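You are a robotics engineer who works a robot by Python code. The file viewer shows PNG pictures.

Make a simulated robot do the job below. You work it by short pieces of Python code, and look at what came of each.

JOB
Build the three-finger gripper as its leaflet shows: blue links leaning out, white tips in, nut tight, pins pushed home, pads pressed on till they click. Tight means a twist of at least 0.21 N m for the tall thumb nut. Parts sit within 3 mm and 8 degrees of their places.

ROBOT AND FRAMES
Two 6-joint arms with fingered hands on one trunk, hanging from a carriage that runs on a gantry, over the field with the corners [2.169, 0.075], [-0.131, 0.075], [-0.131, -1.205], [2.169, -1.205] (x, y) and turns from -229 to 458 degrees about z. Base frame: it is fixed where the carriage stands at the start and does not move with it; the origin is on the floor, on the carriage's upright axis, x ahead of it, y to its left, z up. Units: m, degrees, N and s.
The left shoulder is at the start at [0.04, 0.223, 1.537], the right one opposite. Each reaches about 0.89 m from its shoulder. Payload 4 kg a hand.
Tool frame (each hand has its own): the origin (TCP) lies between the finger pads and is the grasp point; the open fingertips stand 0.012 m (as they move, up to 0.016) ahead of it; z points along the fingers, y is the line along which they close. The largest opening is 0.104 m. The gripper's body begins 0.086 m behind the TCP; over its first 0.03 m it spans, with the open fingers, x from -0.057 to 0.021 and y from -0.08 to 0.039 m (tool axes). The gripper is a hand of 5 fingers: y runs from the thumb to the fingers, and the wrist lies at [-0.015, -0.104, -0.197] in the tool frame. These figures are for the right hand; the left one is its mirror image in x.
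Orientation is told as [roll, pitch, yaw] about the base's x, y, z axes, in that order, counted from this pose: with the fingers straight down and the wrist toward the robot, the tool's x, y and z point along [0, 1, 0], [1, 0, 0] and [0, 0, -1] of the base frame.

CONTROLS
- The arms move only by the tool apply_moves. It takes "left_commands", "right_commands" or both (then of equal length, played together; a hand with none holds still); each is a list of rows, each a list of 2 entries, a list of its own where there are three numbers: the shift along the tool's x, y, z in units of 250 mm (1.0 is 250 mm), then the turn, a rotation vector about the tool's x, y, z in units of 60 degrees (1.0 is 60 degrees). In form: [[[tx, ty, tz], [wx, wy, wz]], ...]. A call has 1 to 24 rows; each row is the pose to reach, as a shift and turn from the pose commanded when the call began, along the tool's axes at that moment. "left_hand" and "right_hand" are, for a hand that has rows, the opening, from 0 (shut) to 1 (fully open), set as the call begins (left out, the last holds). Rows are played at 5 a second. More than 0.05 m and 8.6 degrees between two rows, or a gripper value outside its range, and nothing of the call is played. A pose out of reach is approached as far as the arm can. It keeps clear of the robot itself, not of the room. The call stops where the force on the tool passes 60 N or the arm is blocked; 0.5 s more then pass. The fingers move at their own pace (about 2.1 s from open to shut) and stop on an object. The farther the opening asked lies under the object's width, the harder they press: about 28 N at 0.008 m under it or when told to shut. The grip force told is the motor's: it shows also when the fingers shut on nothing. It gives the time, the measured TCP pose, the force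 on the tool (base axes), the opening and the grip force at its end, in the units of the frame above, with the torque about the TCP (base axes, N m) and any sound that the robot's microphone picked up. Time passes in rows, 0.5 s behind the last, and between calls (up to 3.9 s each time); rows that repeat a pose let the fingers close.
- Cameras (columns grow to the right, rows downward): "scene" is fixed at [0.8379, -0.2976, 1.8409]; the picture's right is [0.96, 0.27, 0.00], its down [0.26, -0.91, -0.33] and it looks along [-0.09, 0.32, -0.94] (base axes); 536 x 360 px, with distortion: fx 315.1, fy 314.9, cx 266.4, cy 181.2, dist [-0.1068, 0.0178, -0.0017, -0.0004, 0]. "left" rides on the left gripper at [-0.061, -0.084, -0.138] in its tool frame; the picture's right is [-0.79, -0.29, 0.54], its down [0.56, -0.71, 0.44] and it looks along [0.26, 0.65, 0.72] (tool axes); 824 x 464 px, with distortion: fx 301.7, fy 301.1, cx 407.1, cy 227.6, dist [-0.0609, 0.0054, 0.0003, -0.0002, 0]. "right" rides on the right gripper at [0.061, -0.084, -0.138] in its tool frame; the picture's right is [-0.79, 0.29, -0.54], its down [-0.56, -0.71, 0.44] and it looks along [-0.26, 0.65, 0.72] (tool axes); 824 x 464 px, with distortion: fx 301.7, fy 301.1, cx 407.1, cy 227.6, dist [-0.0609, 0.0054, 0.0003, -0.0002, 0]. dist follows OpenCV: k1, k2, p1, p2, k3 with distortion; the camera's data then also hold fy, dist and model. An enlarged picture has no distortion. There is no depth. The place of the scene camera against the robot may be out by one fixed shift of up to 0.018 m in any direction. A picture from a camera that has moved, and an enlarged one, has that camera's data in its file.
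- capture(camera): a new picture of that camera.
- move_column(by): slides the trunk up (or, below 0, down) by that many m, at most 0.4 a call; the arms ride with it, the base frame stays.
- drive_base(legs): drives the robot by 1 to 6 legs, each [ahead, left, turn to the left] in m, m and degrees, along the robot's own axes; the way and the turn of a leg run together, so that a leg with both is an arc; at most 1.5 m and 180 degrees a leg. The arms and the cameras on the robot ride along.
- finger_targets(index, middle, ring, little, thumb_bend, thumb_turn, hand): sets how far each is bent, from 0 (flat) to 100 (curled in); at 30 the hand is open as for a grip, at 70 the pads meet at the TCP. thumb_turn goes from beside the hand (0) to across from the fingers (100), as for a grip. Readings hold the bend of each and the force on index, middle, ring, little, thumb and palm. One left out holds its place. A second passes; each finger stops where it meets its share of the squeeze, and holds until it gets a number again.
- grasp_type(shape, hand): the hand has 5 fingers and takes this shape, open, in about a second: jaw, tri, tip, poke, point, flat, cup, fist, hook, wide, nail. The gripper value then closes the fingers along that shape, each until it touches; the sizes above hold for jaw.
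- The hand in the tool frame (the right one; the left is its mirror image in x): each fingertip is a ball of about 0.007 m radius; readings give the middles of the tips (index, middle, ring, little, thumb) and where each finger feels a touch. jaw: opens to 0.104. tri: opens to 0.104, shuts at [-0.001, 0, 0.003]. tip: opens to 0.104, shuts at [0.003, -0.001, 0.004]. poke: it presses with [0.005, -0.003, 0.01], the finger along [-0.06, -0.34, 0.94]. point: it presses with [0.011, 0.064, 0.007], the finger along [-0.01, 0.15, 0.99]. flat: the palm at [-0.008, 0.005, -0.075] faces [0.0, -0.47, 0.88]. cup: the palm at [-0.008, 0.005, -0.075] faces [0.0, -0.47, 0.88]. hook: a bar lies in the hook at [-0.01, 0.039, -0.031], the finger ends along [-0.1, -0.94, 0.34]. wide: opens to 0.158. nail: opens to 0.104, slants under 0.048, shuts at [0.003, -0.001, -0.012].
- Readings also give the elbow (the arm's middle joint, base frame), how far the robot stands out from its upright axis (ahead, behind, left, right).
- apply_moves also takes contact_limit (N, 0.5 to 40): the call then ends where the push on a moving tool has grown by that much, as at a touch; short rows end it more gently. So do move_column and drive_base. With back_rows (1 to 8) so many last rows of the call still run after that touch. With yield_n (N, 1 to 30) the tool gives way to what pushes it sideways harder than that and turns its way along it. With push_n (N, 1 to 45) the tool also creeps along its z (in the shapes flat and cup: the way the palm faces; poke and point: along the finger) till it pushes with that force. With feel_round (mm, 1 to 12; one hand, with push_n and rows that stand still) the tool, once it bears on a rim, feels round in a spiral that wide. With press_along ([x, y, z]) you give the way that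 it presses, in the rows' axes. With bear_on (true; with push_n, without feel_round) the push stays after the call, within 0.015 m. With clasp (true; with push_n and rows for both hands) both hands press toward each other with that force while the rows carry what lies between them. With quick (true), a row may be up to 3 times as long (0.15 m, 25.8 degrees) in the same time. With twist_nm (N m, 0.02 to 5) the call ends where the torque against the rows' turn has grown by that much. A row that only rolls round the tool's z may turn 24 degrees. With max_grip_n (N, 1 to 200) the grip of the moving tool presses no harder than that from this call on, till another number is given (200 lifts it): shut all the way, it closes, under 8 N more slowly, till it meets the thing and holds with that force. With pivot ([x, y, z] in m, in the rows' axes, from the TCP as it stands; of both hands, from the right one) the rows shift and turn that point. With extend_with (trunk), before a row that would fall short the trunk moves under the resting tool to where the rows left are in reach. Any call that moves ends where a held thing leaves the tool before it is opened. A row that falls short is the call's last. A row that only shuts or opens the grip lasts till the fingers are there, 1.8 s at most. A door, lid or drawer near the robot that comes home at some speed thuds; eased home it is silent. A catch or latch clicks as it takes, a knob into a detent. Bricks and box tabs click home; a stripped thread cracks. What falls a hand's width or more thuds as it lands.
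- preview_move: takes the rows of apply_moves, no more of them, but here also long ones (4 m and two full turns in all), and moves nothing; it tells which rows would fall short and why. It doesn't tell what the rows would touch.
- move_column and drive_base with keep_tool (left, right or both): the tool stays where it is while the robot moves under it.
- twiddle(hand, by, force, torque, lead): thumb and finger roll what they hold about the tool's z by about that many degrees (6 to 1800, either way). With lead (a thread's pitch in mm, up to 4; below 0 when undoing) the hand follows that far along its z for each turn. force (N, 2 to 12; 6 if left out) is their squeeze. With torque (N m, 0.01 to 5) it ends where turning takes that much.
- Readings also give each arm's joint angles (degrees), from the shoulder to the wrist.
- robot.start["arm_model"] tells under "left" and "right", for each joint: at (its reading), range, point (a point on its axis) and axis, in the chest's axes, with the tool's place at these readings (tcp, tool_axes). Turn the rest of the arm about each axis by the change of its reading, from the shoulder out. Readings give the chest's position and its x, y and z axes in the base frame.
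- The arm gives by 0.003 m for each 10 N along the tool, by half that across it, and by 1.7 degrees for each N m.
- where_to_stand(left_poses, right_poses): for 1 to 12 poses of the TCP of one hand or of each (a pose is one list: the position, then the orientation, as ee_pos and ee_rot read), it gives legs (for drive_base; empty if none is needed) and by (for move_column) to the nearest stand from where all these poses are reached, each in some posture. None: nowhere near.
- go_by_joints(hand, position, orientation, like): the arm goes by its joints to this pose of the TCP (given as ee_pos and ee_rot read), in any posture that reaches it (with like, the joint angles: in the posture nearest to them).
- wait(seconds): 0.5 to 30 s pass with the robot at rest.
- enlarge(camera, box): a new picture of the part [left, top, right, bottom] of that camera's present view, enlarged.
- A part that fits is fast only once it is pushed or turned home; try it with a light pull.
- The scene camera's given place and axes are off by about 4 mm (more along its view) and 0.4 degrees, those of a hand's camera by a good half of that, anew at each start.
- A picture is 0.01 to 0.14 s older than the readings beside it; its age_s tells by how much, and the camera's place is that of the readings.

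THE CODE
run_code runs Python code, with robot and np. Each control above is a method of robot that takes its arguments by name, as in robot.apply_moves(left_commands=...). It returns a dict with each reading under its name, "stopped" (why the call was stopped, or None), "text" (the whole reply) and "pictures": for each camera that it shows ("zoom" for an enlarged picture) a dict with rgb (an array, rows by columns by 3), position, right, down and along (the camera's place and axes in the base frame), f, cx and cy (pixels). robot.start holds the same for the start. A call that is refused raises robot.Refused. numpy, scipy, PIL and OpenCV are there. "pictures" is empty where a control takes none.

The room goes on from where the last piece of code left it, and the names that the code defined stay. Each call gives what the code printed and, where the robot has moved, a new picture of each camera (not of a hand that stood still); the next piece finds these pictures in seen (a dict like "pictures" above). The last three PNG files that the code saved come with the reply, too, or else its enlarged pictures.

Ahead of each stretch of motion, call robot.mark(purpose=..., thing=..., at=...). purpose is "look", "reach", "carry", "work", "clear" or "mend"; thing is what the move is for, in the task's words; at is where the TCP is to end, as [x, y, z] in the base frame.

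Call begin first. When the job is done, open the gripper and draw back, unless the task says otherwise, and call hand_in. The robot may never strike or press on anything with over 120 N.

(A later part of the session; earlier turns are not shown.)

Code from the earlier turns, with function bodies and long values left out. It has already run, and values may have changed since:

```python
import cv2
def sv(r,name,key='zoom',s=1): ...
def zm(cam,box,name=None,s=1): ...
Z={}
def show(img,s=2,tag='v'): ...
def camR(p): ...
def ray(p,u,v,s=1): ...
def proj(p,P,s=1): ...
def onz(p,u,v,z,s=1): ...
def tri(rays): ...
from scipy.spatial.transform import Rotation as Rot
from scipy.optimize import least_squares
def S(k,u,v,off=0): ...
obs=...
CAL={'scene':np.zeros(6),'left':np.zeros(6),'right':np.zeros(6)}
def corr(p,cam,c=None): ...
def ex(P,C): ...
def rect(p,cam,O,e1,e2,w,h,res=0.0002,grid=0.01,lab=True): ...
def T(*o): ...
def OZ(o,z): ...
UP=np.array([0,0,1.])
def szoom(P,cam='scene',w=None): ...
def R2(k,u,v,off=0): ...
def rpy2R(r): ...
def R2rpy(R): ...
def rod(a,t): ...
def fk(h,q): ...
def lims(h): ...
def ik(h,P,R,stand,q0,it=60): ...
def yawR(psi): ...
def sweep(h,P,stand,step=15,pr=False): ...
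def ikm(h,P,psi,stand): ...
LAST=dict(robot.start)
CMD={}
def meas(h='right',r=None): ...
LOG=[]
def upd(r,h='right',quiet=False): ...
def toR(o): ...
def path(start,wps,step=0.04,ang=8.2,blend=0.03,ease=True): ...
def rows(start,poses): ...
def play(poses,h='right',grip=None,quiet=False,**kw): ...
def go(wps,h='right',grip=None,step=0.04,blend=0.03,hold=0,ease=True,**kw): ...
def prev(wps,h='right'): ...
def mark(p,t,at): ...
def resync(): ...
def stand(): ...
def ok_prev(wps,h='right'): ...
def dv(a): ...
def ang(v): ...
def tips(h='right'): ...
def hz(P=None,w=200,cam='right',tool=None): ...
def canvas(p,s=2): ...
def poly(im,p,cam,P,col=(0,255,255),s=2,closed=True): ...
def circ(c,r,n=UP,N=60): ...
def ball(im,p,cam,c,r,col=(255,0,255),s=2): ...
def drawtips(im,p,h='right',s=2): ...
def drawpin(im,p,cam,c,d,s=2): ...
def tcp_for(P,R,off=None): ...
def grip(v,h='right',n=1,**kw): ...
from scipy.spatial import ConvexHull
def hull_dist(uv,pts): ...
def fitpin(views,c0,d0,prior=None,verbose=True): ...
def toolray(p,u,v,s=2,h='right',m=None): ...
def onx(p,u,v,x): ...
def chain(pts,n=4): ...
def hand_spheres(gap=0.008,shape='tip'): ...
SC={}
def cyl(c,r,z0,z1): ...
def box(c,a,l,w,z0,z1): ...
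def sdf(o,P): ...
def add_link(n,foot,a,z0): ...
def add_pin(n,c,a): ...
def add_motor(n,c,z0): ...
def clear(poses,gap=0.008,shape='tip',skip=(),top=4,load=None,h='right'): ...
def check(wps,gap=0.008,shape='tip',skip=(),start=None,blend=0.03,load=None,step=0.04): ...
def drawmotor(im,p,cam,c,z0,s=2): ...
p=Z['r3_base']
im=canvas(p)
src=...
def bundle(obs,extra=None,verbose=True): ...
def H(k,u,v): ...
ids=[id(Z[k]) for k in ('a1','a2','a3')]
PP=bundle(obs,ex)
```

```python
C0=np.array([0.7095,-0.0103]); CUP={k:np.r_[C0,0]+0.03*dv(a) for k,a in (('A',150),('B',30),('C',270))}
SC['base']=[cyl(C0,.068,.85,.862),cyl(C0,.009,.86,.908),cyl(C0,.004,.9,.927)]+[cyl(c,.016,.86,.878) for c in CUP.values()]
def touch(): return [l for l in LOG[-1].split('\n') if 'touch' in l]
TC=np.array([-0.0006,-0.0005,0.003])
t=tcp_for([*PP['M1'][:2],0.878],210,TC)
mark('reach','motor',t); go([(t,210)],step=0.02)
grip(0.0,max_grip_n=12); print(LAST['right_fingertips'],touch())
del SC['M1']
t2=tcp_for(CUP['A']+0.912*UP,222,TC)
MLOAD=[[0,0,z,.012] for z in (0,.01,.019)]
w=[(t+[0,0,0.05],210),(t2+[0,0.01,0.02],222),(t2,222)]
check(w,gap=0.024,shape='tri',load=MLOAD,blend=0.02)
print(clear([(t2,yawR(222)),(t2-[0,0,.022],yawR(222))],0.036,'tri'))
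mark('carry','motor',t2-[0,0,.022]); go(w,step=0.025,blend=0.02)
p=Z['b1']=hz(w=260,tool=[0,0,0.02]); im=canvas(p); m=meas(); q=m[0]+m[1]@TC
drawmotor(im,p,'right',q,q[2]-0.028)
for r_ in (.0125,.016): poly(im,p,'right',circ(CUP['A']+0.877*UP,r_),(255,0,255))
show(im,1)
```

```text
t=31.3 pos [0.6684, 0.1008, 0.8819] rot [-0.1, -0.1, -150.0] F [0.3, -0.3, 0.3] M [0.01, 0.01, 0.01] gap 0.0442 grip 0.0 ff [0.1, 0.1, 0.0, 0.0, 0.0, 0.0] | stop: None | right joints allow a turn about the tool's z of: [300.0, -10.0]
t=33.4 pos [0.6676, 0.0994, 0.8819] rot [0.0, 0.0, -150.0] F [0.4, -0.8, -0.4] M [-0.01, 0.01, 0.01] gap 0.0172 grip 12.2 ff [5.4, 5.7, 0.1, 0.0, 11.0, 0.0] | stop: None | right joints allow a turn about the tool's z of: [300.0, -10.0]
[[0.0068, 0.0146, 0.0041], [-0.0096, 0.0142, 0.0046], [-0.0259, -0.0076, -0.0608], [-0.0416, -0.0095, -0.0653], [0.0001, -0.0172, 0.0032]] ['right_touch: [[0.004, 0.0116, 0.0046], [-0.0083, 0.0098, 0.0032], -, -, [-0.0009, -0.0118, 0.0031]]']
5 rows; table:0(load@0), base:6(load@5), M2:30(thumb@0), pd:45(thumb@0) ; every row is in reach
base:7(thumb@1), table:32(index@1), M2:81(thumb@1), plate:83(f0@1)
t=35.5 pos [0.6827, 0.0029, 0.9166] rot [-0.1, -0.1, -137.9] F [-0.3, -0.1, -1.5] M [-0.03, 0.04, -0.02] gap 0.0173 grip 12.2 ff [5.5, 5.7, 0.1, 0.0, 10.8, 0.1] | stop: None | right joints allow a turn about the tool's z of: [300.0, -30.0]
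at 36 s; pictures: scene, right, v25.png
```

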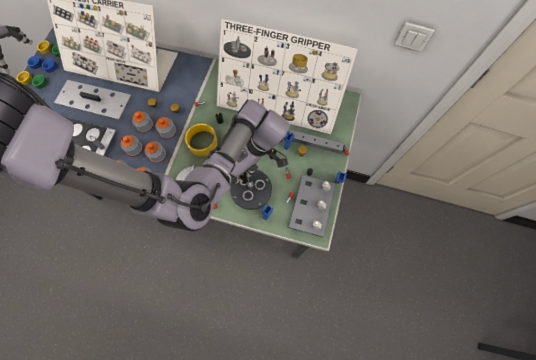

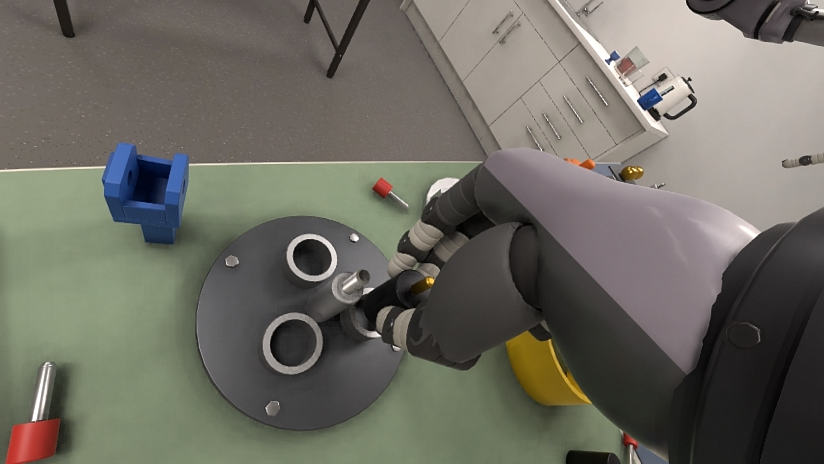

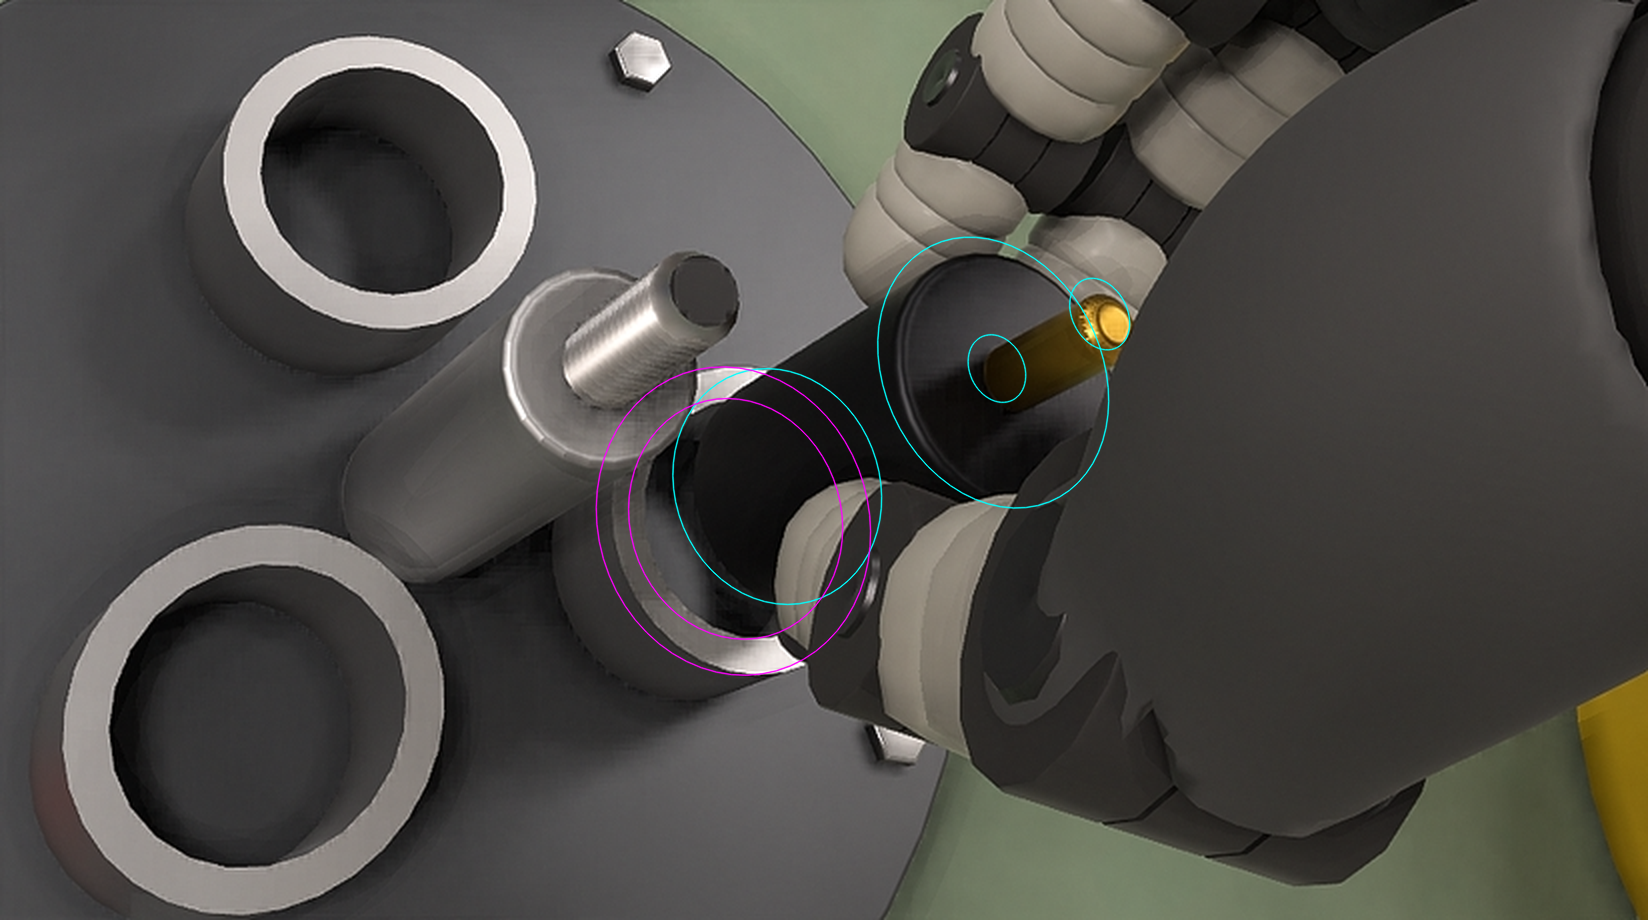

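```python
def fitmodel(p,model,clicks,x0,prior=None,cam='right',s=2,verbose=True):
    """model(x)->dict name->3D pts (convex outline, or one point); clicks: name->list of px. x in m / rad"""
    views=p if isinstance(p,list) else [(p,cam,clicks)]
    def res(x):
        M=model(x); r=[]
        for p_,cam_,cl in views:
            q=corr(p_,cam_)
            for k,c in cl.items():
                Pm=np.atleast_2d(M[k]); kk=q['f']*s/np.linalg.norm(Pm.mean(0)-q['position'])*0.00015
                uv=proj(q,Pm,s); c=np.atleast_2d(np.array(c,float))
                if len(Pm)==1: r+=list((uv[0]-c[0])/kk)
                elif len(Pm)==2:
                    e=uv[1]-uv[0]; e/=np.linalg.norm(e); r+=list(((c-uv[0])@np.array([-e[1],e[0]]))/kk)
                else: r+=list(hull_dist(uv,c)/kk)
        if prior: r+=list(prior(x))
        return np.array(r)
    x0=np.array(x0,float)
    sol=least_squares(lambda y:res(x0+y*1e-3),np.zeros(len(x0)),loss='soft_l1',f_scale=2,diff_step=None,x_scale=1)
    x=x0+sol.x*1e-3
    if verbose: print('fit',np.round(x,4),'rms',np.sqrt(np.mean(sol.fun**2)).round(2),'sd(mm|mrad)',np.sqrt(np.diag(np.linalg.pinv(sol.jac.T@sol.jac))).round(2))
    return x
def drawmodel(im,p,M,cam='right',col=(0,255,255),s=2):
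    for k,P in M.items():
        P=np.atleast_2d(P); uv=proj(corr(p,cam),P,s)
        if len(P)==1: cv2.drawMarker(im,tuple(int(round(v)) for v in uv[0]),col,cv2.MARKER_CROSS,12,1); continue
        if len(P)>2: uv=uv[ConvexHull(uv,qhull_options='QJ').vertices]
        cv2.polylines(im,[np.round(uv*16).astype(np.int32)],True,col,1,cv2.LINE_AA,4)
def basemodel(x):
    d=np.array(x[:3]); M={k:PP[k]+d for k in ('A','B','C','D','stud')}
    for k,c in CUP.items(): M['o'+k]=circ(c+0.877*UP+d,.016); M['i'+k]=circ(c+0.877*UP+d,.0125)
    return M
def snapfit(p,model,x0,names,rng=14,prior=None,it=3,cam='right',thr=12,verbose=True):
    """fit outlines to the strongest edges nearby"""
    g=cv2.GaussianBlur(canvas(p).astype(np.float32),(0,0),1.5); x=np.array(x0,float)
    for i in range(it):
        M=model(x); cl={}; R_=max(4,int(rng/(1.6**i)))
        for k in names:
            uv=proj(corr(p,cam),M[k],2); hv=uv[ConvexHull(uv).vertices]; nx=np.roll(hv,-1,0); pts=[]
            for a,b in zip(hv,nx):
                L=np.linalg.norm(b-a); n=np.array([b[1]-a[1],a[0]-b[0]])/L
                for f in (np.arange(max(1,int(L//14)))+.5)/max(1,int(L//14)):
                    c=a+(b-a)*f; tt=np.arange(-R_-1,R_+1.1,.5); S_=(c+tt[:,None]*n).astype(np.float32)
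                    if S_.min()<2 or S_[:,0].max()>g.shape[1]-3 or S_[:,1].max()>g.shape[0]-3: continue
                    v=cv2.remap(g,S_[None,:,0],S_[None,:,1],cv2.INTER_LINEAR)[0]; gr=np.linalg.norm(v[4:]-v[:-4],axis=1); j=gr.argmax()
                    if gr[j]>thr and 0<j<len(gr)-1: pts.append(S_[j+2])
            if pts: cl[k]=pts
        x=fitmodel(p,model,cl,x,prior,cam,verbose=verbose and i==it-1)
    return x
p=Z['b1']
xb=snapfit(p,basemodel,[0,0,0],['oB','iB','oC','iC'],prior=lambda x:np.array(x)/0.001)
def motormodel(x):
    b=np.array(x[:3]); a=np.array([x[3],x[4],1]); a/=np.linalg.norm(a); r=x[5]
    return {'body':np.vstack([circ(b+.0005*a,r,a),circ(b+.039*a,r,a),circ(b+.04*a,r-.001,a)]),'top':b+.0547*a,'shaft':np.vstack([circ(b+.04*a,.0027,a),circ(b+.054*a,.0027,a)]),'bot':circ(b,r,a)}
q0=m[0]+m[1]@TC-[0,0,.028]
xm=fitmodel(p,motormodel,{'body':[(775,370),(860,308),(930,266),(985,254),(1040,270),(696,490),(707,535),(740,578),(900,480)],'top':[(1113,324)],'shaft':[(1020,332),(1060,308),(1040,402),(1090,375)]},[*q0,0,0,.0115],prior=lambda x:[(x[2]-q0[2])/.001,x[3]/.02,x[4]/.02,(x[5]-.0115)/.0005])
print('offset cup-motor',(CUP['A']+xb-xm[:3])[:2]*1000,'in tool',m[1].T@(xm[:3]-m[0]))
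im=canvas(p); drawmodel(im,p,basemodel(xb),col=(255,0,255)); drawmodel(im,p,motormodel(xm)); show(im,1)
```

```text
fit [-0.0015  0.0005  0.0001] rms 0.44 sd(mm|mrad) [0.03 0.02 0.07]
fit [0.683  0.0044 0.8882 0.015  0.0096 0.0111] rms 11.2 sd(mm|mrad) [ 1.02  0.29  1.63 10.62  6.1   0.19]
offset cup-motor [-1.0117  0.8358] in tool [-0.0008 -0.0013  0.0284]
at 36 s; pictures: v26.png
```

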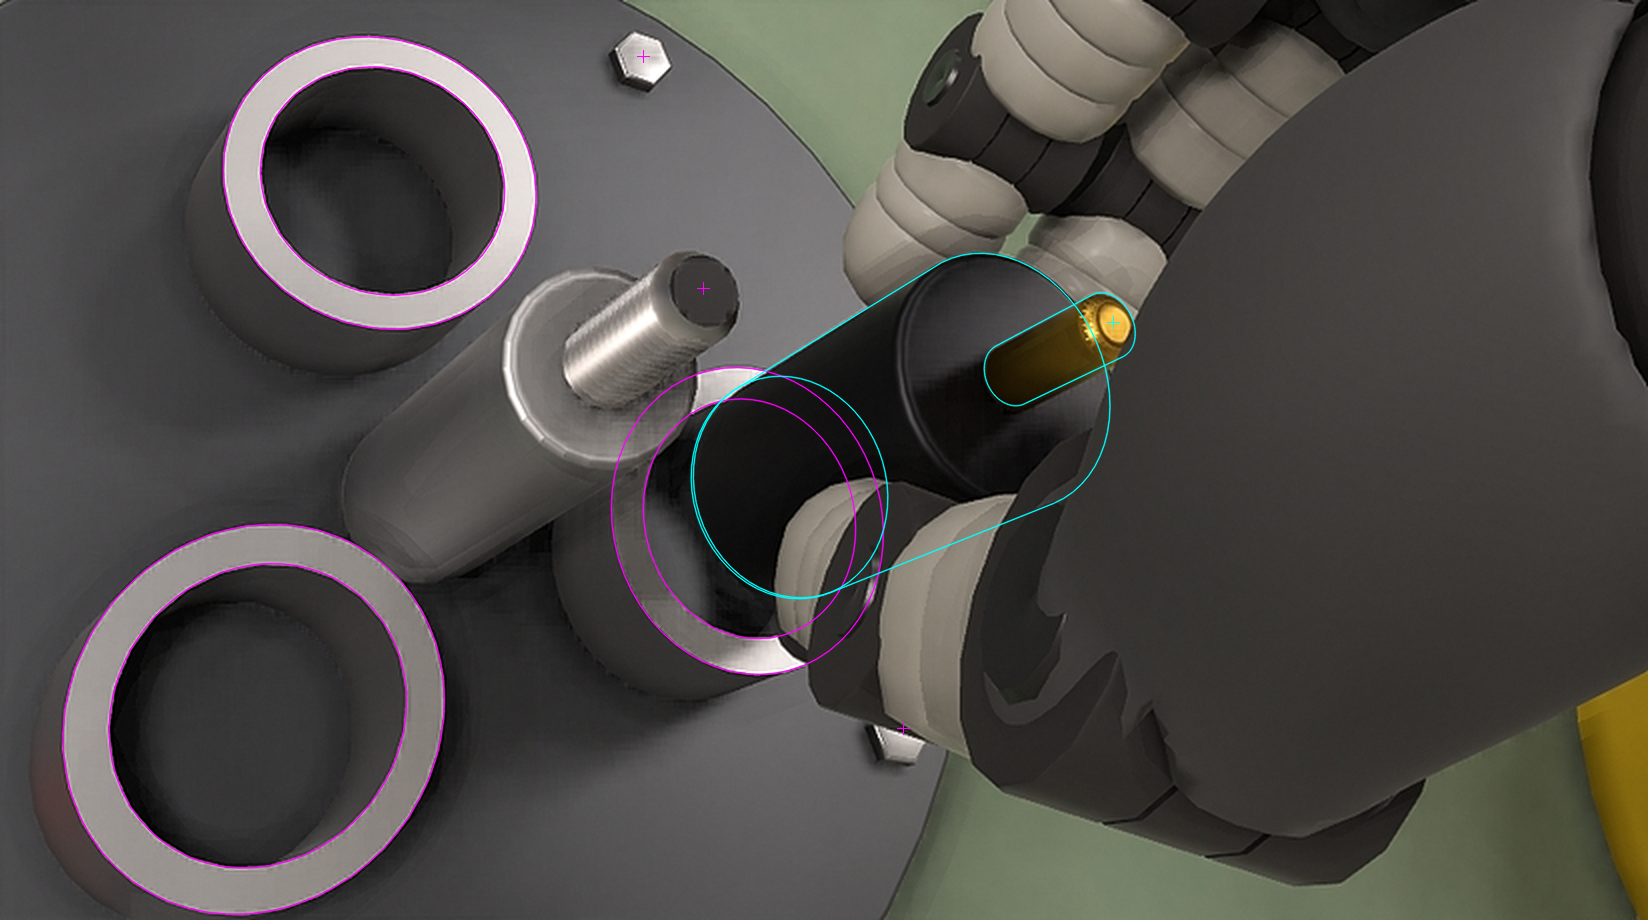

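```python
c=CMD['right'][0]+[-0.0010,0.0008,0]; R=CMD['right'][1]
mark('carry','motor',c-[0,0,.026])
go([(c-[0,0,.004],R),(c-[0,0,.030],R)],step=0.003,ease=False,blend=0,contact_limit=3)
print('sank',c[2]-meas()[0][2], 'bottom z',meas()[0][2]-0.0284)
```

```text
t=38.1 pos [0.6833, 0.0037, 0.8934] rot [-0.1, 0.0, -137.9] F [-1.0, 0.1, -0.1] M [-0.02, 0.0, 0.0] gap 0.0172 grip 11.8 ff [6.0, 6.3, 0.1, 0.0, 11.5, 0.1] | stop: stopped in row 10 (right hand): the force on the tool changed by as much as was asked; the commanded pose now lies on the row's line, as far along as the tool got | right joints allow a turn about the tool's z of: [310.0, -30.0] / stopped in row 10 (right hand): the force on the tool changed by as much as was asked; the commanded pose now lies on the row's line, as far along as the tool got
  ended 8.5 mm from aim
sank 0.021600000000000064 bottom z 0.865
at 38 s; pictures: scene, right
```

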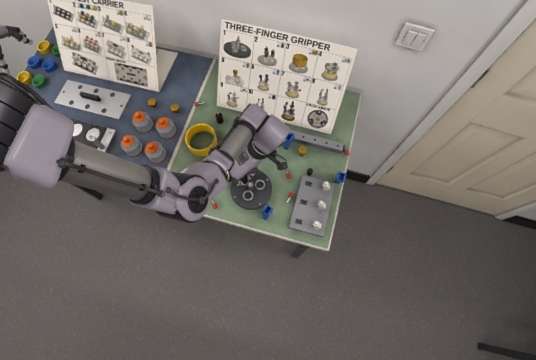

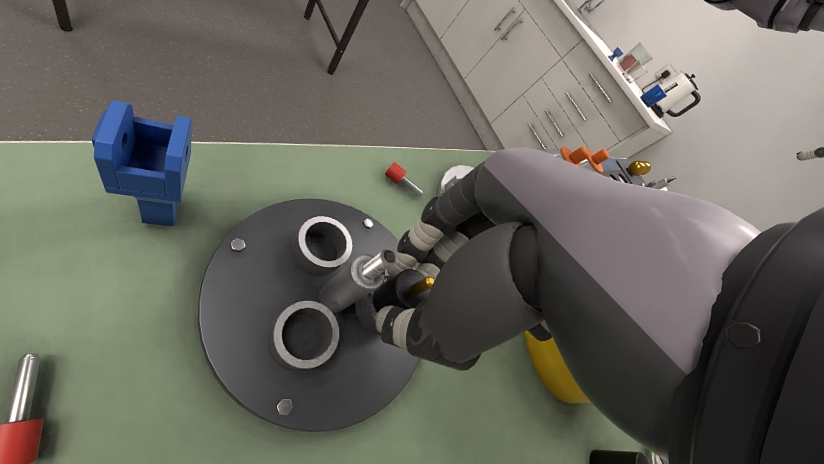

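```python
add_motor('mA',CUP['A'],.862)
for a in (130,150,170,190): print(a,clear([(tcp_for([*PP['M2'][:2],z],a,TC),yawR(a)) for z in (0.93,0.878)],0.042,'tri',skip=('M2','table')))
for a in (110,120,135,150): print('B',a,clear([(tcp_for([*CUP['B'][:2],z],a,TC),yawR(a)) for z in (0.93,0.890)],0.036,'tri',skip=('M2','table')))
for a in (40,60,80,100): print('M3',a,clear([(tcp_for([*PP['M3'][:2],z],a,TC),yawR(a)) for z in (0.93,0.878)],0.042,'tri',skip=('M3','table')),ikm('right',[.53,.2,.881],a,stand()))
for a in (0,15,30): print('C',a,clear([(tcp_for([*CUP['C'][:2],z],a,TC),yawR(a)) for z in (0.93,0.890)],0.036,'tri',skip=('M2','table')))
```

```text
130 link2:-6(curled@1), pa:33(thumb@1), holder:35(f0@1), pd:36(index@1)
150 link2:-4(curled@1), pa:31(thumb@1), pd:37(f0@1), holder:42(f0@1)
170 link2:7(curled@1), pa:34(thumb@1), pd:36(f0@1), holder:43(curled@1)
190 link2:19(thumb@1), nut:40(thumb@1), pa:41(thumb@1), pd:41(f0@1)
B 110 base:7(thumb@1), mA:20(index@1), link1:31(thumb@1), pa:74(curled@1)
B 120 base:7(thumb@1), mA:15(index@1), link1:29(thumb@1), pa:75(curled@1)
B 135 mA:7(index@1), base:7(thumb@1), link1:31(thumb@1), pb:76(thumb@1)
B 150 mA:1(index@1), base:4(index@1), link1:37(thumb@1), pb:71(thumb@1)
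M3 40 ring:14(thumb@1), leaflet:30(index@1), pad1:44(curled@1), pe:81(thumb@1) (array([  4.0362,  -6.    ,  61.0891, -47.0377, -48.9573,  76.3811]), False)
M3 60 ring:7(thumb@1), leaflet:27(index@1), pad1:45(curled@1), pe:79(index@1) (array([  0.6217,  -3.8783,  67.0498, -34.5107, -39.2191,  50.9263]), True)
M3 80 ring:7(thumb@1), leaflet:26(index@1), pad1:45(curled@1), pe:69(index@1) (array([ -0.6864,  -0.6417,  72.4133, -11.626 , -35.7042,  17.4362]), True)
M3 100 ring:12(thumb@1), leaflet:26(f0@1), pad1:51(curled@1), pe:61(index@1) (array([  0.0573,   3.9519,  75.7204,  14.0517, -39.7189, -16.2062]), True)
C 0 base:7(thumb@1), mA:25(thumb@1), link1:27(f0@1), pc:79(thumb@1)
C 15 base:7(thumb@1), link1:22(curled@1), mA:32(thumb@1), pc:75(thumb@1)
C 30 base:4(index@1), link1:17(curled@1), mA:31(index@1), pc:74(thumb@1)
at 38 s; pictures: none, as the robot has not moved
```

```python
def release(v,thing,up=0.045):
    c=CMD['right'][0]; mark('clear',thing,c+[0,0,up]); grip(v); return c
c=release(0.34,'motor'); R=CMD['right'][1]
TC=np.array([-0.001,-0.0003,0.003])
t=tcp_for([*PP['M2'][:2],0.878],188,TC)
w=[(c+[0,0,.055],R),(t+[0,0,0.07],190),(t+[0,0,0.03],188),(t,188)]
check(w,gap=0.036,shape='tri',skip=('M2','table'),blend=0.02)
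mark('reach','motor',t); go(w,step=0.03,blend=0.02,grip=0.38)
p=hz(w=260,tool=[0,0,0.02]); im=canvas(p); drawmodel(im,p,motormodel([*PP['M2'][:2],.85,0,0,.0113])); show(im,.6)
grip(0.0,max_grip_n=12); print(touch())
del SC['M2']
t2=tcp_for(CUP['B']+0.912*UP,120,TC)
w=[(t+[0,0,0.065],188),(t2+[0.003,0.03,0.035],135),(t2+[0,0,0.015],120),(t2,120)]
check(w,gap=0.024,shape='tri',load=MLOAD,blend=0.02,skip=('table',))
mark('carry','motor',t2-[0,0,.022]); go(w,step=0.03,blend=0.02)
p=Z['b2']=hz(w=260,tool=[0,0,0.02]); m=meas(); q=m[0]+m[1]@TC-[0,0,.028]
xb=snapfit(p,basemodel,[0,0,0],['oC','iC','oA'],prior=lambda x:np.array(x)/0.001)
im=canvas(p); drawmodel(im,p,basemodel(xb),col=(255,0,255)); drawmodel(im,p,motormodel([*q,0,0,.0113])); show(im,1)
print('offset',(CUP['B']+xb-q)[:2]*1000)
```

```text
t=39.8 pos [0.6831, 0.0037, 0.8932] rot [-0.1, 0.0, -137.9] F [-0.3, -0.6, -0.6] M [0.0, 0.01, 0.02] gap 0.0353 grip 0.0 ff [0.0, 0.1, 0.0, 0.0, 0.0, 0.0] | stop: None | right joints allow a turn about the tool's z of: [310.0, -30.0]
8 rows; mA:5(thumb@0), base:7(thumb@0), link2:21(curled@8), pa:41(thumb@8) ; right hand would fall short: row 3 (row 3: the arm is stretched; short by 0.046 m and 4.0 degrees; the last pose is in reach with the trunk moved by -0.15 m; with extend_with the robot looks for a place from which the rows are in reach)
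t=42.0 pos [0.7419, 0.1191, 0.9277] rot [-0.1, -0.2, -170.6] F [-0.7, 0.3, -0.5] M [0.01, 0.03, 0.01] gap 0.0392 grip 0.1 ff [0.1, 0.0, 0.0, 0.1, 0.1, 0.0] | stop: None | right hand out of reach, approached as far as the arm can: row 8 (row 8: the arm is stretched; short by 0.01 m and 1.0 degrees) / right joints allow a turn about the tool's z of: [10.0, 0.0]
  ended 46.9 mm from aim
Traceback (most recent call last):
  File "code37", line 9, in <module>
    p=hz(w=260,tool=[0,0,0.02]); im=canvas(p); drawmodel(im,p,motormodel([*PP['M2'][:2],.85,0,0,.0113])); show(im,.6)
                                                              ~~~~~~~~~~^^^^^^^^^^^^^^^^^^^^^^^^^^^^^^^
  File "code34", line 52, in motormodel
    b=np.array(x[:3]); a=np.array([x[3],x[4],1]); a/=np.linalg.norm(a); r=x[5]
                                                  ^^^^^^^^^^^^^^^^^^^^
numpy._core._exceptions._UFuncOutputCastingError: Cannot cast ufunc 'divide' output from dtype('float64') to dtype('int64') with casting rule 'same_kind'
at 42 s; pictures: scene, right, 134_zoom.png
```

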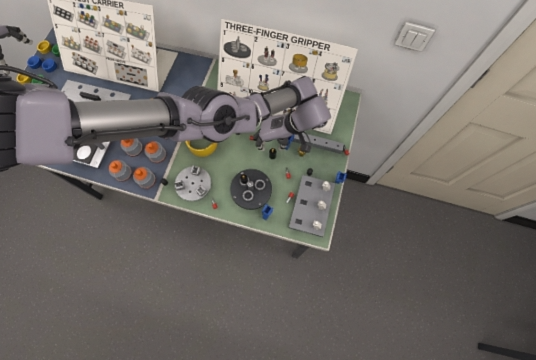

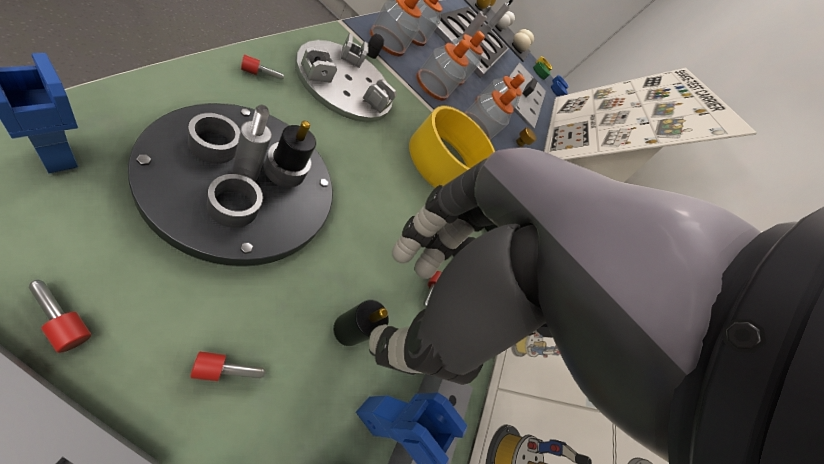

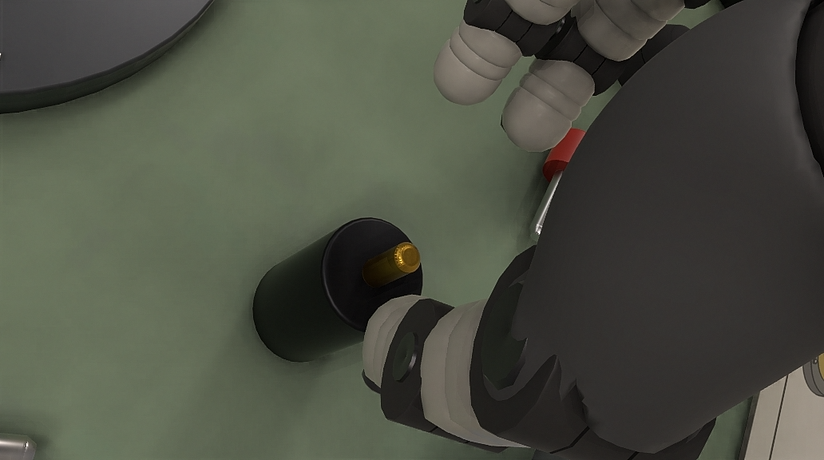

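```python
def motormodel(x):
    x=np.array(x,float); b=x[:3]; a=np.array([x[3],x[4],1]); a/=np.linalg.norm(a); r=x[5]
    return {'body':np.vstack([circ(b+.0005*a,r,a),circ(b+.039*a,r,a),circ(b+.04*a,r-.001,a)]),'top':b+.0547*a,'shaft':np.vstack([circ(b+.04*a,.0028,a),circ(b+.054*a,.0028,a)]),'bot':circ(b,r,a)}
def check(wps,gap=0.008,shape='tip',skip=(),start=None,blend=0.03,load=None,step=0.04,must=True):
    ps=[start or CMD['right']]+path(start or CMD['right'],wps,blend=blend,step=step)
    t=ok_prev(wps) if start is None else 'every'
    print(len(ps)-1,'rows;',clear(ps,gap,shape,skip,load=load),';',t)
    if must and not t.startswith('every'): raise RuntimeError('not in reach')
TG2={'M2':([.745,.122,.881],188),'B':([.735,.005,.95],120),'M3':([.53,.201,.88],100),'M3u':([.53,.19,.96],90),'C':([.709,-.04,.95],10),'ring':([.5,.103,.885],110),'ringu':([.5,.103,.97],110),'plate':([.518,-.002,.87],92),'plateu':([.518,-.002,.96],92),'nut':([.837,.155,.882],100),'c':([.709,-.012,.96],100),'cu':([.709,-.012,1.02],100)}
s=stand()
for cz in (1.50,1.48,1.46,1.44): print(cz,[k for k,(P,a) in TG2.items() if not ikm('right',P,a,(s[0],s[1],s[2],cz))[1]], np.round(ikm('right',*TG2['M2'],(s[0],s[1],s[2],cz))[0]),np.round(ikm('right',*TG2['nut'],(s[0],s[1],s[2],cz))[0]))
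print(LAST['chest position'])
```

```text
1.5 ['M2', 'cu'] [  41.   30.    9.   52.  -87. -143.] [  6.  40.  54.  74. -41. -52.]
1.48 ['cu'] [  29.   32.   32.   59.  -93. -132.] [  2.  42.  61.  72. -41. -46.]
1.46 ['B', 'c', 'cu'] [  23.   35.   46.   64.  -96. -124.] [ -1.  45.  67.  71. -41. -40.]
1.44 ['B', 'c', 'cu'] [  19.   37.   54.   67.  -98. -119.] [ -4.  47.  72.  71. -41. -35.]
[0.2507, -0.261, 1.5371]
at 42 s; pictures: none, as the robot has not moved
```

```python
mark('reach','motor',t)
upd(robot.move_column(by=-0.055,keep_tool='right')); resync(); print(LAST['chest position'],LAST['left_ee_pos'])
w=[(t+[0,0,0.03],188),(t,188)]
check(w,gap=0.039,shape='tri',skip=('M2','table'),blend=0.02)
go(w,step=0.025,blend=0.02)
p=hz(w=260,tool=[0,0,0.02]); im=canvas(p); drawmodel(im,p,motormodel([*PP['M2'][:2],.85,0,0,.0113])); show(im,.6)
print(meas()[0]-t)
```

```text
t=43.8 pos [0.7417, 0.1191, 0.9276] rot [0.0, -0.1, -170.5] F [-0.1, -0.7, -0.9] M [0.0, 0.0, 0.02] gap 0.0392 grip 0.0 ff [0.0, 0.0, 0.0, 0.0, 0.0, 0.0] | stop: None | 
[0.2503, -0.2611, 1.4815] [-0.0614, 0.1157, 1.0717]
3 rows; link2:21(thumb@3), pa:40(thumb@3), pd:41(f0@3), nut:41(thumb@3) ; every row is in reach
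t=44.9 pos [0.7428, 0.1189, 0.8811] rot [0.3, -0.2, -172.0] F [0.0, 0.5, -0.7] M [0.01, -0.02, -0.02] gap 0.0392 grip 0.0 ff [0.0, 0.0, 0.0, 0.1, 0.1, 0.0] | stop: None | right joints allow a turn about the tool's z of: [280.0, 0.0]
[-0.0022 -0.0027  0.0001]
at 45 s; pictures: scene, right, left, v27.png
```

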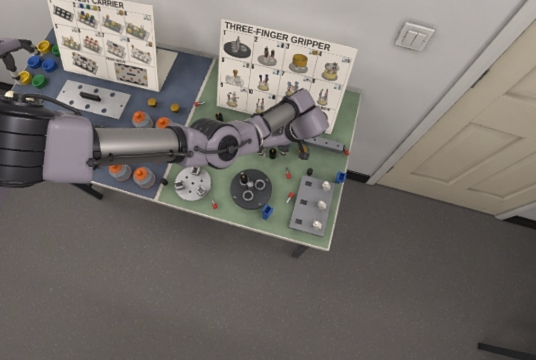

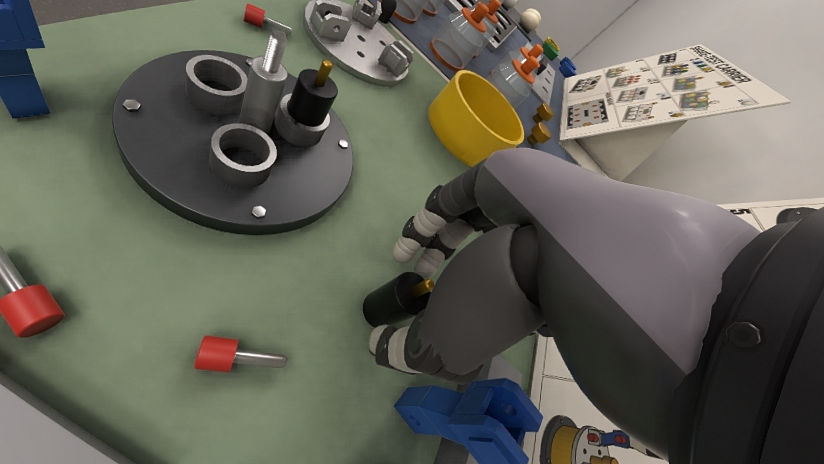

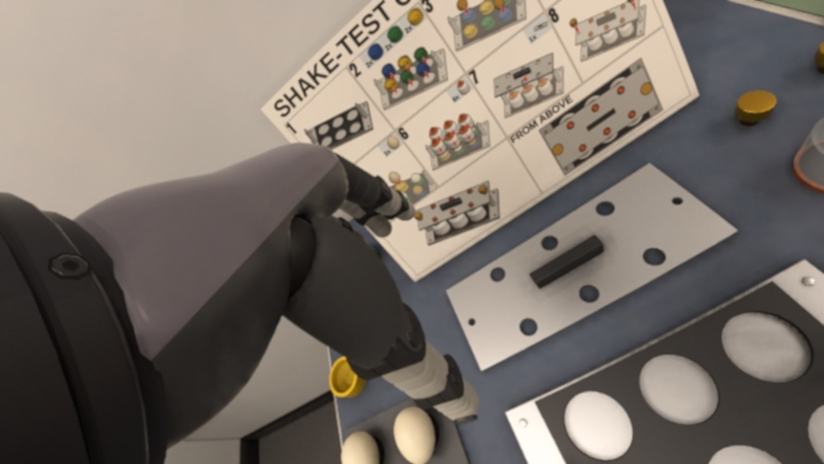

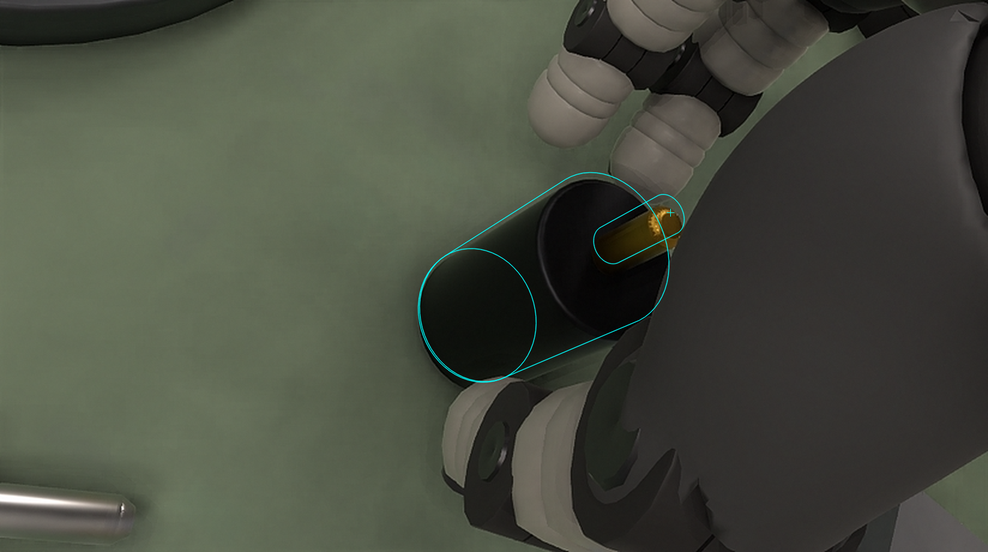

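```python
def shift(d,**kw):
    c,R=CMD['right']; return go([(c+np.array(d,float),R)],**kw)
def setpose(corr3):
    """true pose = measured - correction found from landmarks"""
    CMD['right']=(meas()[0]-np.array(corr3),CMD['right'][1])
xm=snapfit(p,lambda x:motormodel([x[0],x[1],.85,0,0,.0113]),PP['M2'][:2],['body'],rng=20)
m=meas(); d=np.r_[xm-(m[0]+m[1]@TC)[:2],0]; print(d*1000)
setpose(np.r_[xm-PP['M2'][:2],0]); print(CMD['right'][0],t)
assert np.linalg.norm(d)<0.006
go([(t,188)])
grip(0.0,max_grip_n=12); print(touch())
del SC['M2']
t2=tcp_for(CUP['B']+0.912*UP,120,TC)
w=[(t+[0,0,0.06],188),(t2+[0.003,0.035,0.03],135),(t2+[0,0,0.012],120),(t2,120)]
check(w,gap=0.024,shape='tri',load=MLOAD,blend=0.02,skip=('table',))
mark('carry','motor',t2-[0,0,.022]); go(w,step=0.03,blend=0.02)
p=Z['b2']=hz(w=260,tool=[0,0,0.02]); m=meas(); q=m[0]+m[1]@TC-[0,0,.028]
xb=snapfit(p,basemodel,[0,0,0],['oC','iC','oA'],prior=lambda x:np.array(x)/0.001)
im=canvas(p); drawmodel(im,p,basemodel(xb),col=(255,0,255)); drawmodel(im,p,motormodel([*q,0,0,.0113])); show(im,1)
print('offset',(CUP['B']+xb-q)[:2]*1000)
```

```text
fit [0.7463 0.123 ] rms 1.45 sd(mm|mrad) [0.04 0.03]
[3.3033 3.0474 0.    ]
[0.7417 0.1186 0.8811] [0.745  0.1216 0.881 ]
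t=45.6 pos [0.7471, 0.1248, 0.8799] rot [0.2, -0.1, -172.0] F [0.0, 0.8, -0.7] M [0.02, -0.01, 0.01] gap 0.0392 grip 0.0 ff [0.0, 0.1, 0.0, 0.0, 0.1, 0.0] | stop: None | right joints allow a turn about the tool's z of: [280.0, 0.0]
t=47.3 pos [0.7471, 0.1244, 0.8797] rot [0.2, -0.1, -172.0] F [0.6, -0.7, 0.1] M [0.0, -0.02, -0.01] gap 0.0178 grip 8.0 ff [4.2, 3.4, 0.0, 0.0, 7.4, 0.0] | stop: None | right joints allow a turn about the tool's z of: [280.0, 0.0]
['right_touch: [[0.005, 0.0114, 0.0038], [-0.0072, 0.0098, 0.0035], -, -, [-0.001, -0.0109, 0.0025]]']
11 rows; base:6(load@11), mA:20(index@11), link2:21(curled@0), link1:40(thumb@11) ; every row is in reach
t=50.1 pos [0.7362, 0.0071, 0.9159] rot [0.1, 0.1, 119.5] F [-0.2, 0.3, -0.7] M [0.03, -0.02, -0.06] gap 0.0177 grip 12.6 ff [6.0, 4.3, 0.0, 0.0, 10.1, 0.0] | stop: None | right joints allow a turn about the tool's z of: [0.0, -120.0]
fit [-0.0003  0.0004 -0.    ] rms 0.64 sd(mm|mrad) [0.02 0.04 0.12]
offset [-1.9924 -2.2431]
at 50 s; pictures: scene, right, v28.png
```

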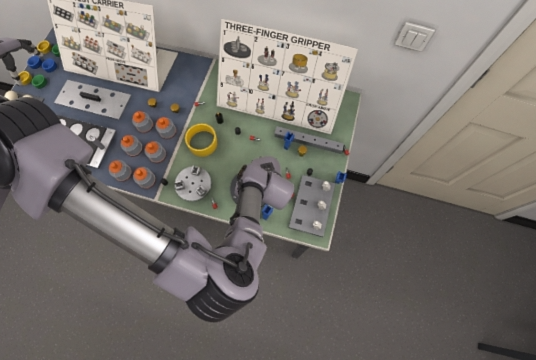

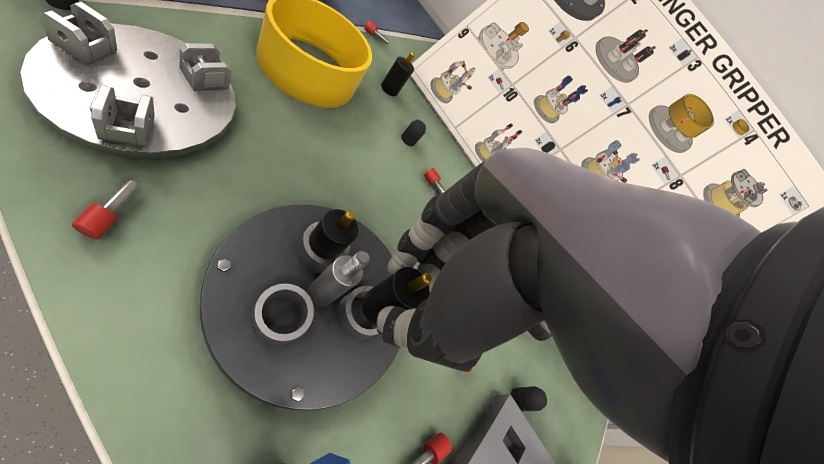

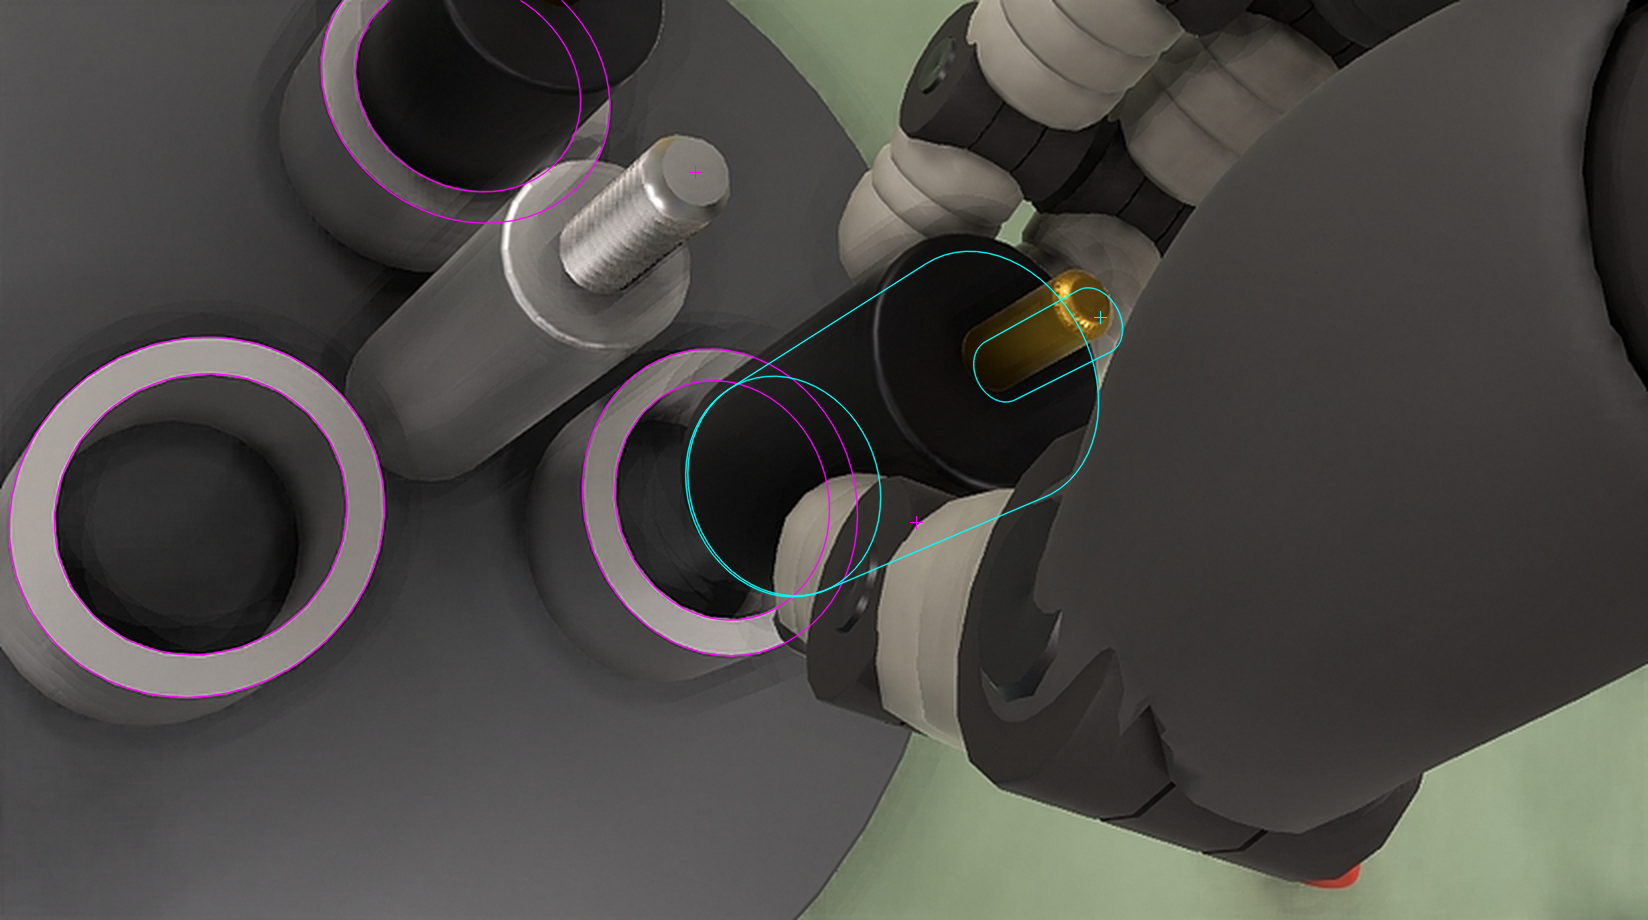

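```python
r=robot.capture(camera='right'); print(r['text'][:300], list(r.keys())[:8]); print(r['pictures']['right']['position'],Z['b2']['position'],seen['right']['position'])
CAMT=np.array([0.061,-0.084,-0.138])
def pose_from_pic(p):
    Rc=camR(p); return Rc
# tool pose of a picture from its camera data
Rtc=meas('right',robot.start)[1].T@camR(robot.start['pictures']['right']); ptc=meas('right',robot.start)[1].T@(robot.start['pictures']['right']['position']-meas('right',robot.start)[0]); print(ptc)
def ppose(p): R=camR(p)@Rtc.T; return np.array(p['position'])-R@ptc,R
print(ppose(Z['b2'])[0],meas()[0],ppose(r['pictures']['right'])[0])
```

```text
taken ['stopped', 'text', 'taken', 'pictures']
[ 0.725  -0.0956  1.0535] [ 0.725  -0.0956  1.0535] [ 0.725  -0.0956  1.0535]
[ 0.0602 -0.0824 -0.1366]
[0.7361 0.0055 0.9167] [0.7362 0.0071 0.9159] [0.7361 0.0055 0.9167]
at 50 s; pictures: none, as the robot has not moved
```

```python
pairs=[(robot.start['pictures']['right'],[0.5998,-0.166,0.9823]),(Z['r2_base'],[0.6891,0.0516,1.0417]),(Z['a1'],[0.7608,0.0089,0.9141]),(Z['a2'],[0.7696,0.0156,0.9136]),(Z['r3_base'],[0.6682,0.0979,0.9253]),(Z['b1'],[0.6827,0.0029,0.9166]),(Z['b2'],[0.7362,0.0071,0.9159])]
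L=[]
for p_,t_ in pairs:
    R=camR(p_)@Rtc.T; L.append(R.T@(p_['position']-np.array(t_))); print(L[-1],R2rpy(R).round(2))
print(np.mean(L,0),np.std(L,0))
```

```text
[ 0.0602 -0.0824 -0.1366] [0. 0. 0.]
[ 0.0601 -0.0829 -0.138 ] [-0.08 -0.02 90.24]
[ 0.0597 -0.0839 -0.1378] [  0.22  -0.15 115.  ]
[ 0.062  -0.0849 -0.1379] [  0.04   0.02 103.12]
[ 0.0612 -0.0847 -0.1369] [  -0.03   -0.01 -149.97]
[ 0.0598 -0.0835 -0.1365] [  -0.08   -0.12 -137.87]
[ 0.061  -0.0837 -0.1374] [  0.22   0.01 119.63]
[ 0.0606 -0.0837 -0.1373] [0.0008 0.0008 0.0006]
at 50 s; pictures: none, as the robot has not moved
```

```python
ptc=np.array([0.0608,-0.0839,-0.1376])
p=Z['b2']; m=ppose(p); zb=m[0][2]-0.030
xm=fitmodel(p,lambda x:motormodel([x[0],x[1],zb,x[2],x[3],.0113]),{'body':[(800,325),(880,265),(965,234),(1015,246),(686,465),(700,530),(740,580)],'top':[(1088,298)],'shaft':[(990,316),(1030,290),(1020,381),(1070,350)]},[*q[:2],0,0],prior=lambda x:[x[2]/.03,x[3]/.03])
d=np.r_[(CUP['B']+xb)[:2]-xm[:2],0]; print(d*1000,m[1].T@(np.r_[xm[:2],zb]-m[0]))
assert np.linalg.norm(d)<0.005
c=CMD['right'][0]+d; R=CMD['right'][1]
go([(c-[0,0,.002],R),(c-[0,0,.028],R)],step=0.003,ease=False,blend=0,contact_limit=3)
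print('bottom z',meas()[0][2]-0.030)
```

```text
fit [ 0.7361  0.007  -0.0156 -0.0021] rms 2.08 sd(mm|mrad) [0.22 0.18 5.09 5.25]
[-0.9206 -1.9037  0.    ] [-0.0003 -0.0002  0.03  ]
t=52.7 pos [0.7352, 0.005, 0.8919] rot [0.1, 0.1, 119.8] F [0.5, -0.6, 1.3] M [0.01, 0.02, 0.04] gap 0.0178 grip 12.5 ff [6.3, 4.6, 0.1, 0.0, 11.0, 0.0] | stop: stopped in row 10 (right hand): the force on the tool changed by as much as was asked; the commanded pose now lies on the row's line, as far along as the tool got | right joints allow a turn about the tool's z of: [10.0, -130.0] / stopped in row 10 (right hand): the force on the tool changed by as much as was asked; the commanded pose now lies on the row's line, as far along as the tool got
  ended 5.7 mm from aim
bottom z 0.8619
at 53 s; pictures: scene, right
```

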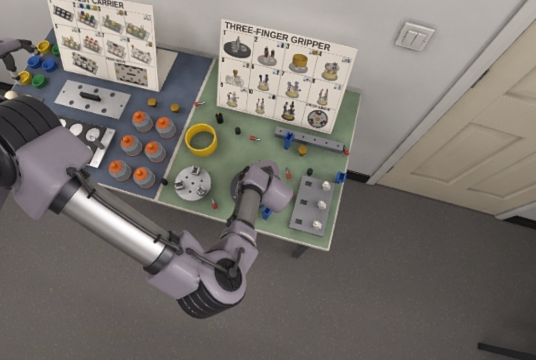

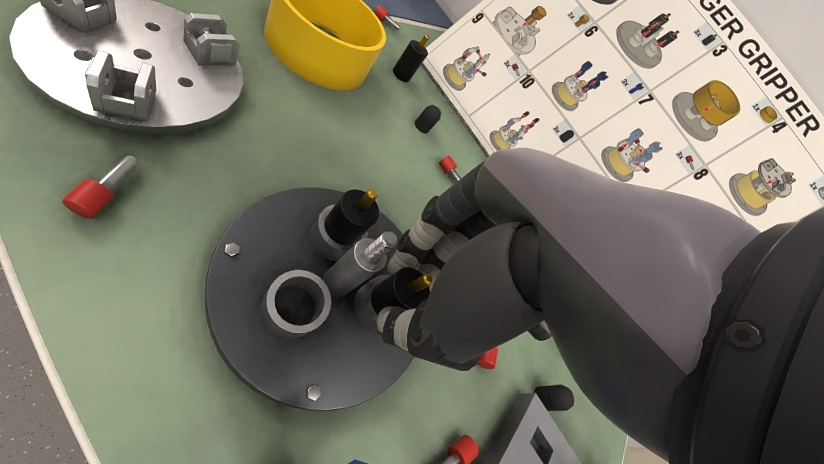

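```python
add_motor('mB',CUP['B'],.862)
c,R=CMD['right']
t=tcp_for([*PP['M3'][:2],0.878],108,TC)
w=[(c+[0,0,.065],R),(t+[0.01,-0.02,0.07],108),(t+[0,0,0.035],108),(t,108)]
check(w,gap=0.038,shape='tri',skip=('M3','table'),blend=0.025)
release(0.35,'motor')
mark('reach','motor',t); go(w,step=0.04,blend=0.025,grip=0.38,hold=1)
p=hz(w=260,tool=[0,0,0.02]); xm=snapfit(p,lambda x:motormodel([x[0],x[1],.85,0,0,.0113]),PP['M3'][:2],['body'],rng=20)
im=canvas(p); drawmodel(im,p,motormodel([*xm,.85,0,0,.0113])); show(im,.6)
m=ppose(p); d=np.r_[xm-(m[0]+m[1]@TC)[:2],0]; print(d*1000,m[0])
```

```text
11 rows; mB:7(thumb@0), base:7(thumb@0), mA:15(index@0), ring:16(thumb@11) ; every row is in reach
t=54.1 pos [0.7351, 0.005, 0.8918] rot [0.1, 0.1, 119.8] F [-0.3, 0.1, 0.2] M [-0.01, 0.0, -0.03] gap 0.0371 grip 0.1 ff [0.0, 0.0, 0.0, 0.0, 0.1, 0.1] | stop: None | right joints allow a turn about the tool's z of: [10.0, -130.0]
t=56.7 pos [0.5292, 0.2035, 0.8801] rot [-0.2, 0.3, 107.9] F [-0.2, -0.3, -0.6] M [0.0, -0.02, 0.0] gap 0.0405 grip 0.0 ff [0.0, 0.0, 0.1, 0.0, 0.0, 0.0] | stop: None | right joints allow a turn about the tool's z of: [180.0, -120.0]
fit [0.5303 0.2035] rms 1.83 sd(mm|mrad) [0.03 0.05]
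[ 0.3368 -0.8636  0.    ] [0.5289 0.2044 0.8807]
at 57 s; pictures: scene, right, v29.png
```

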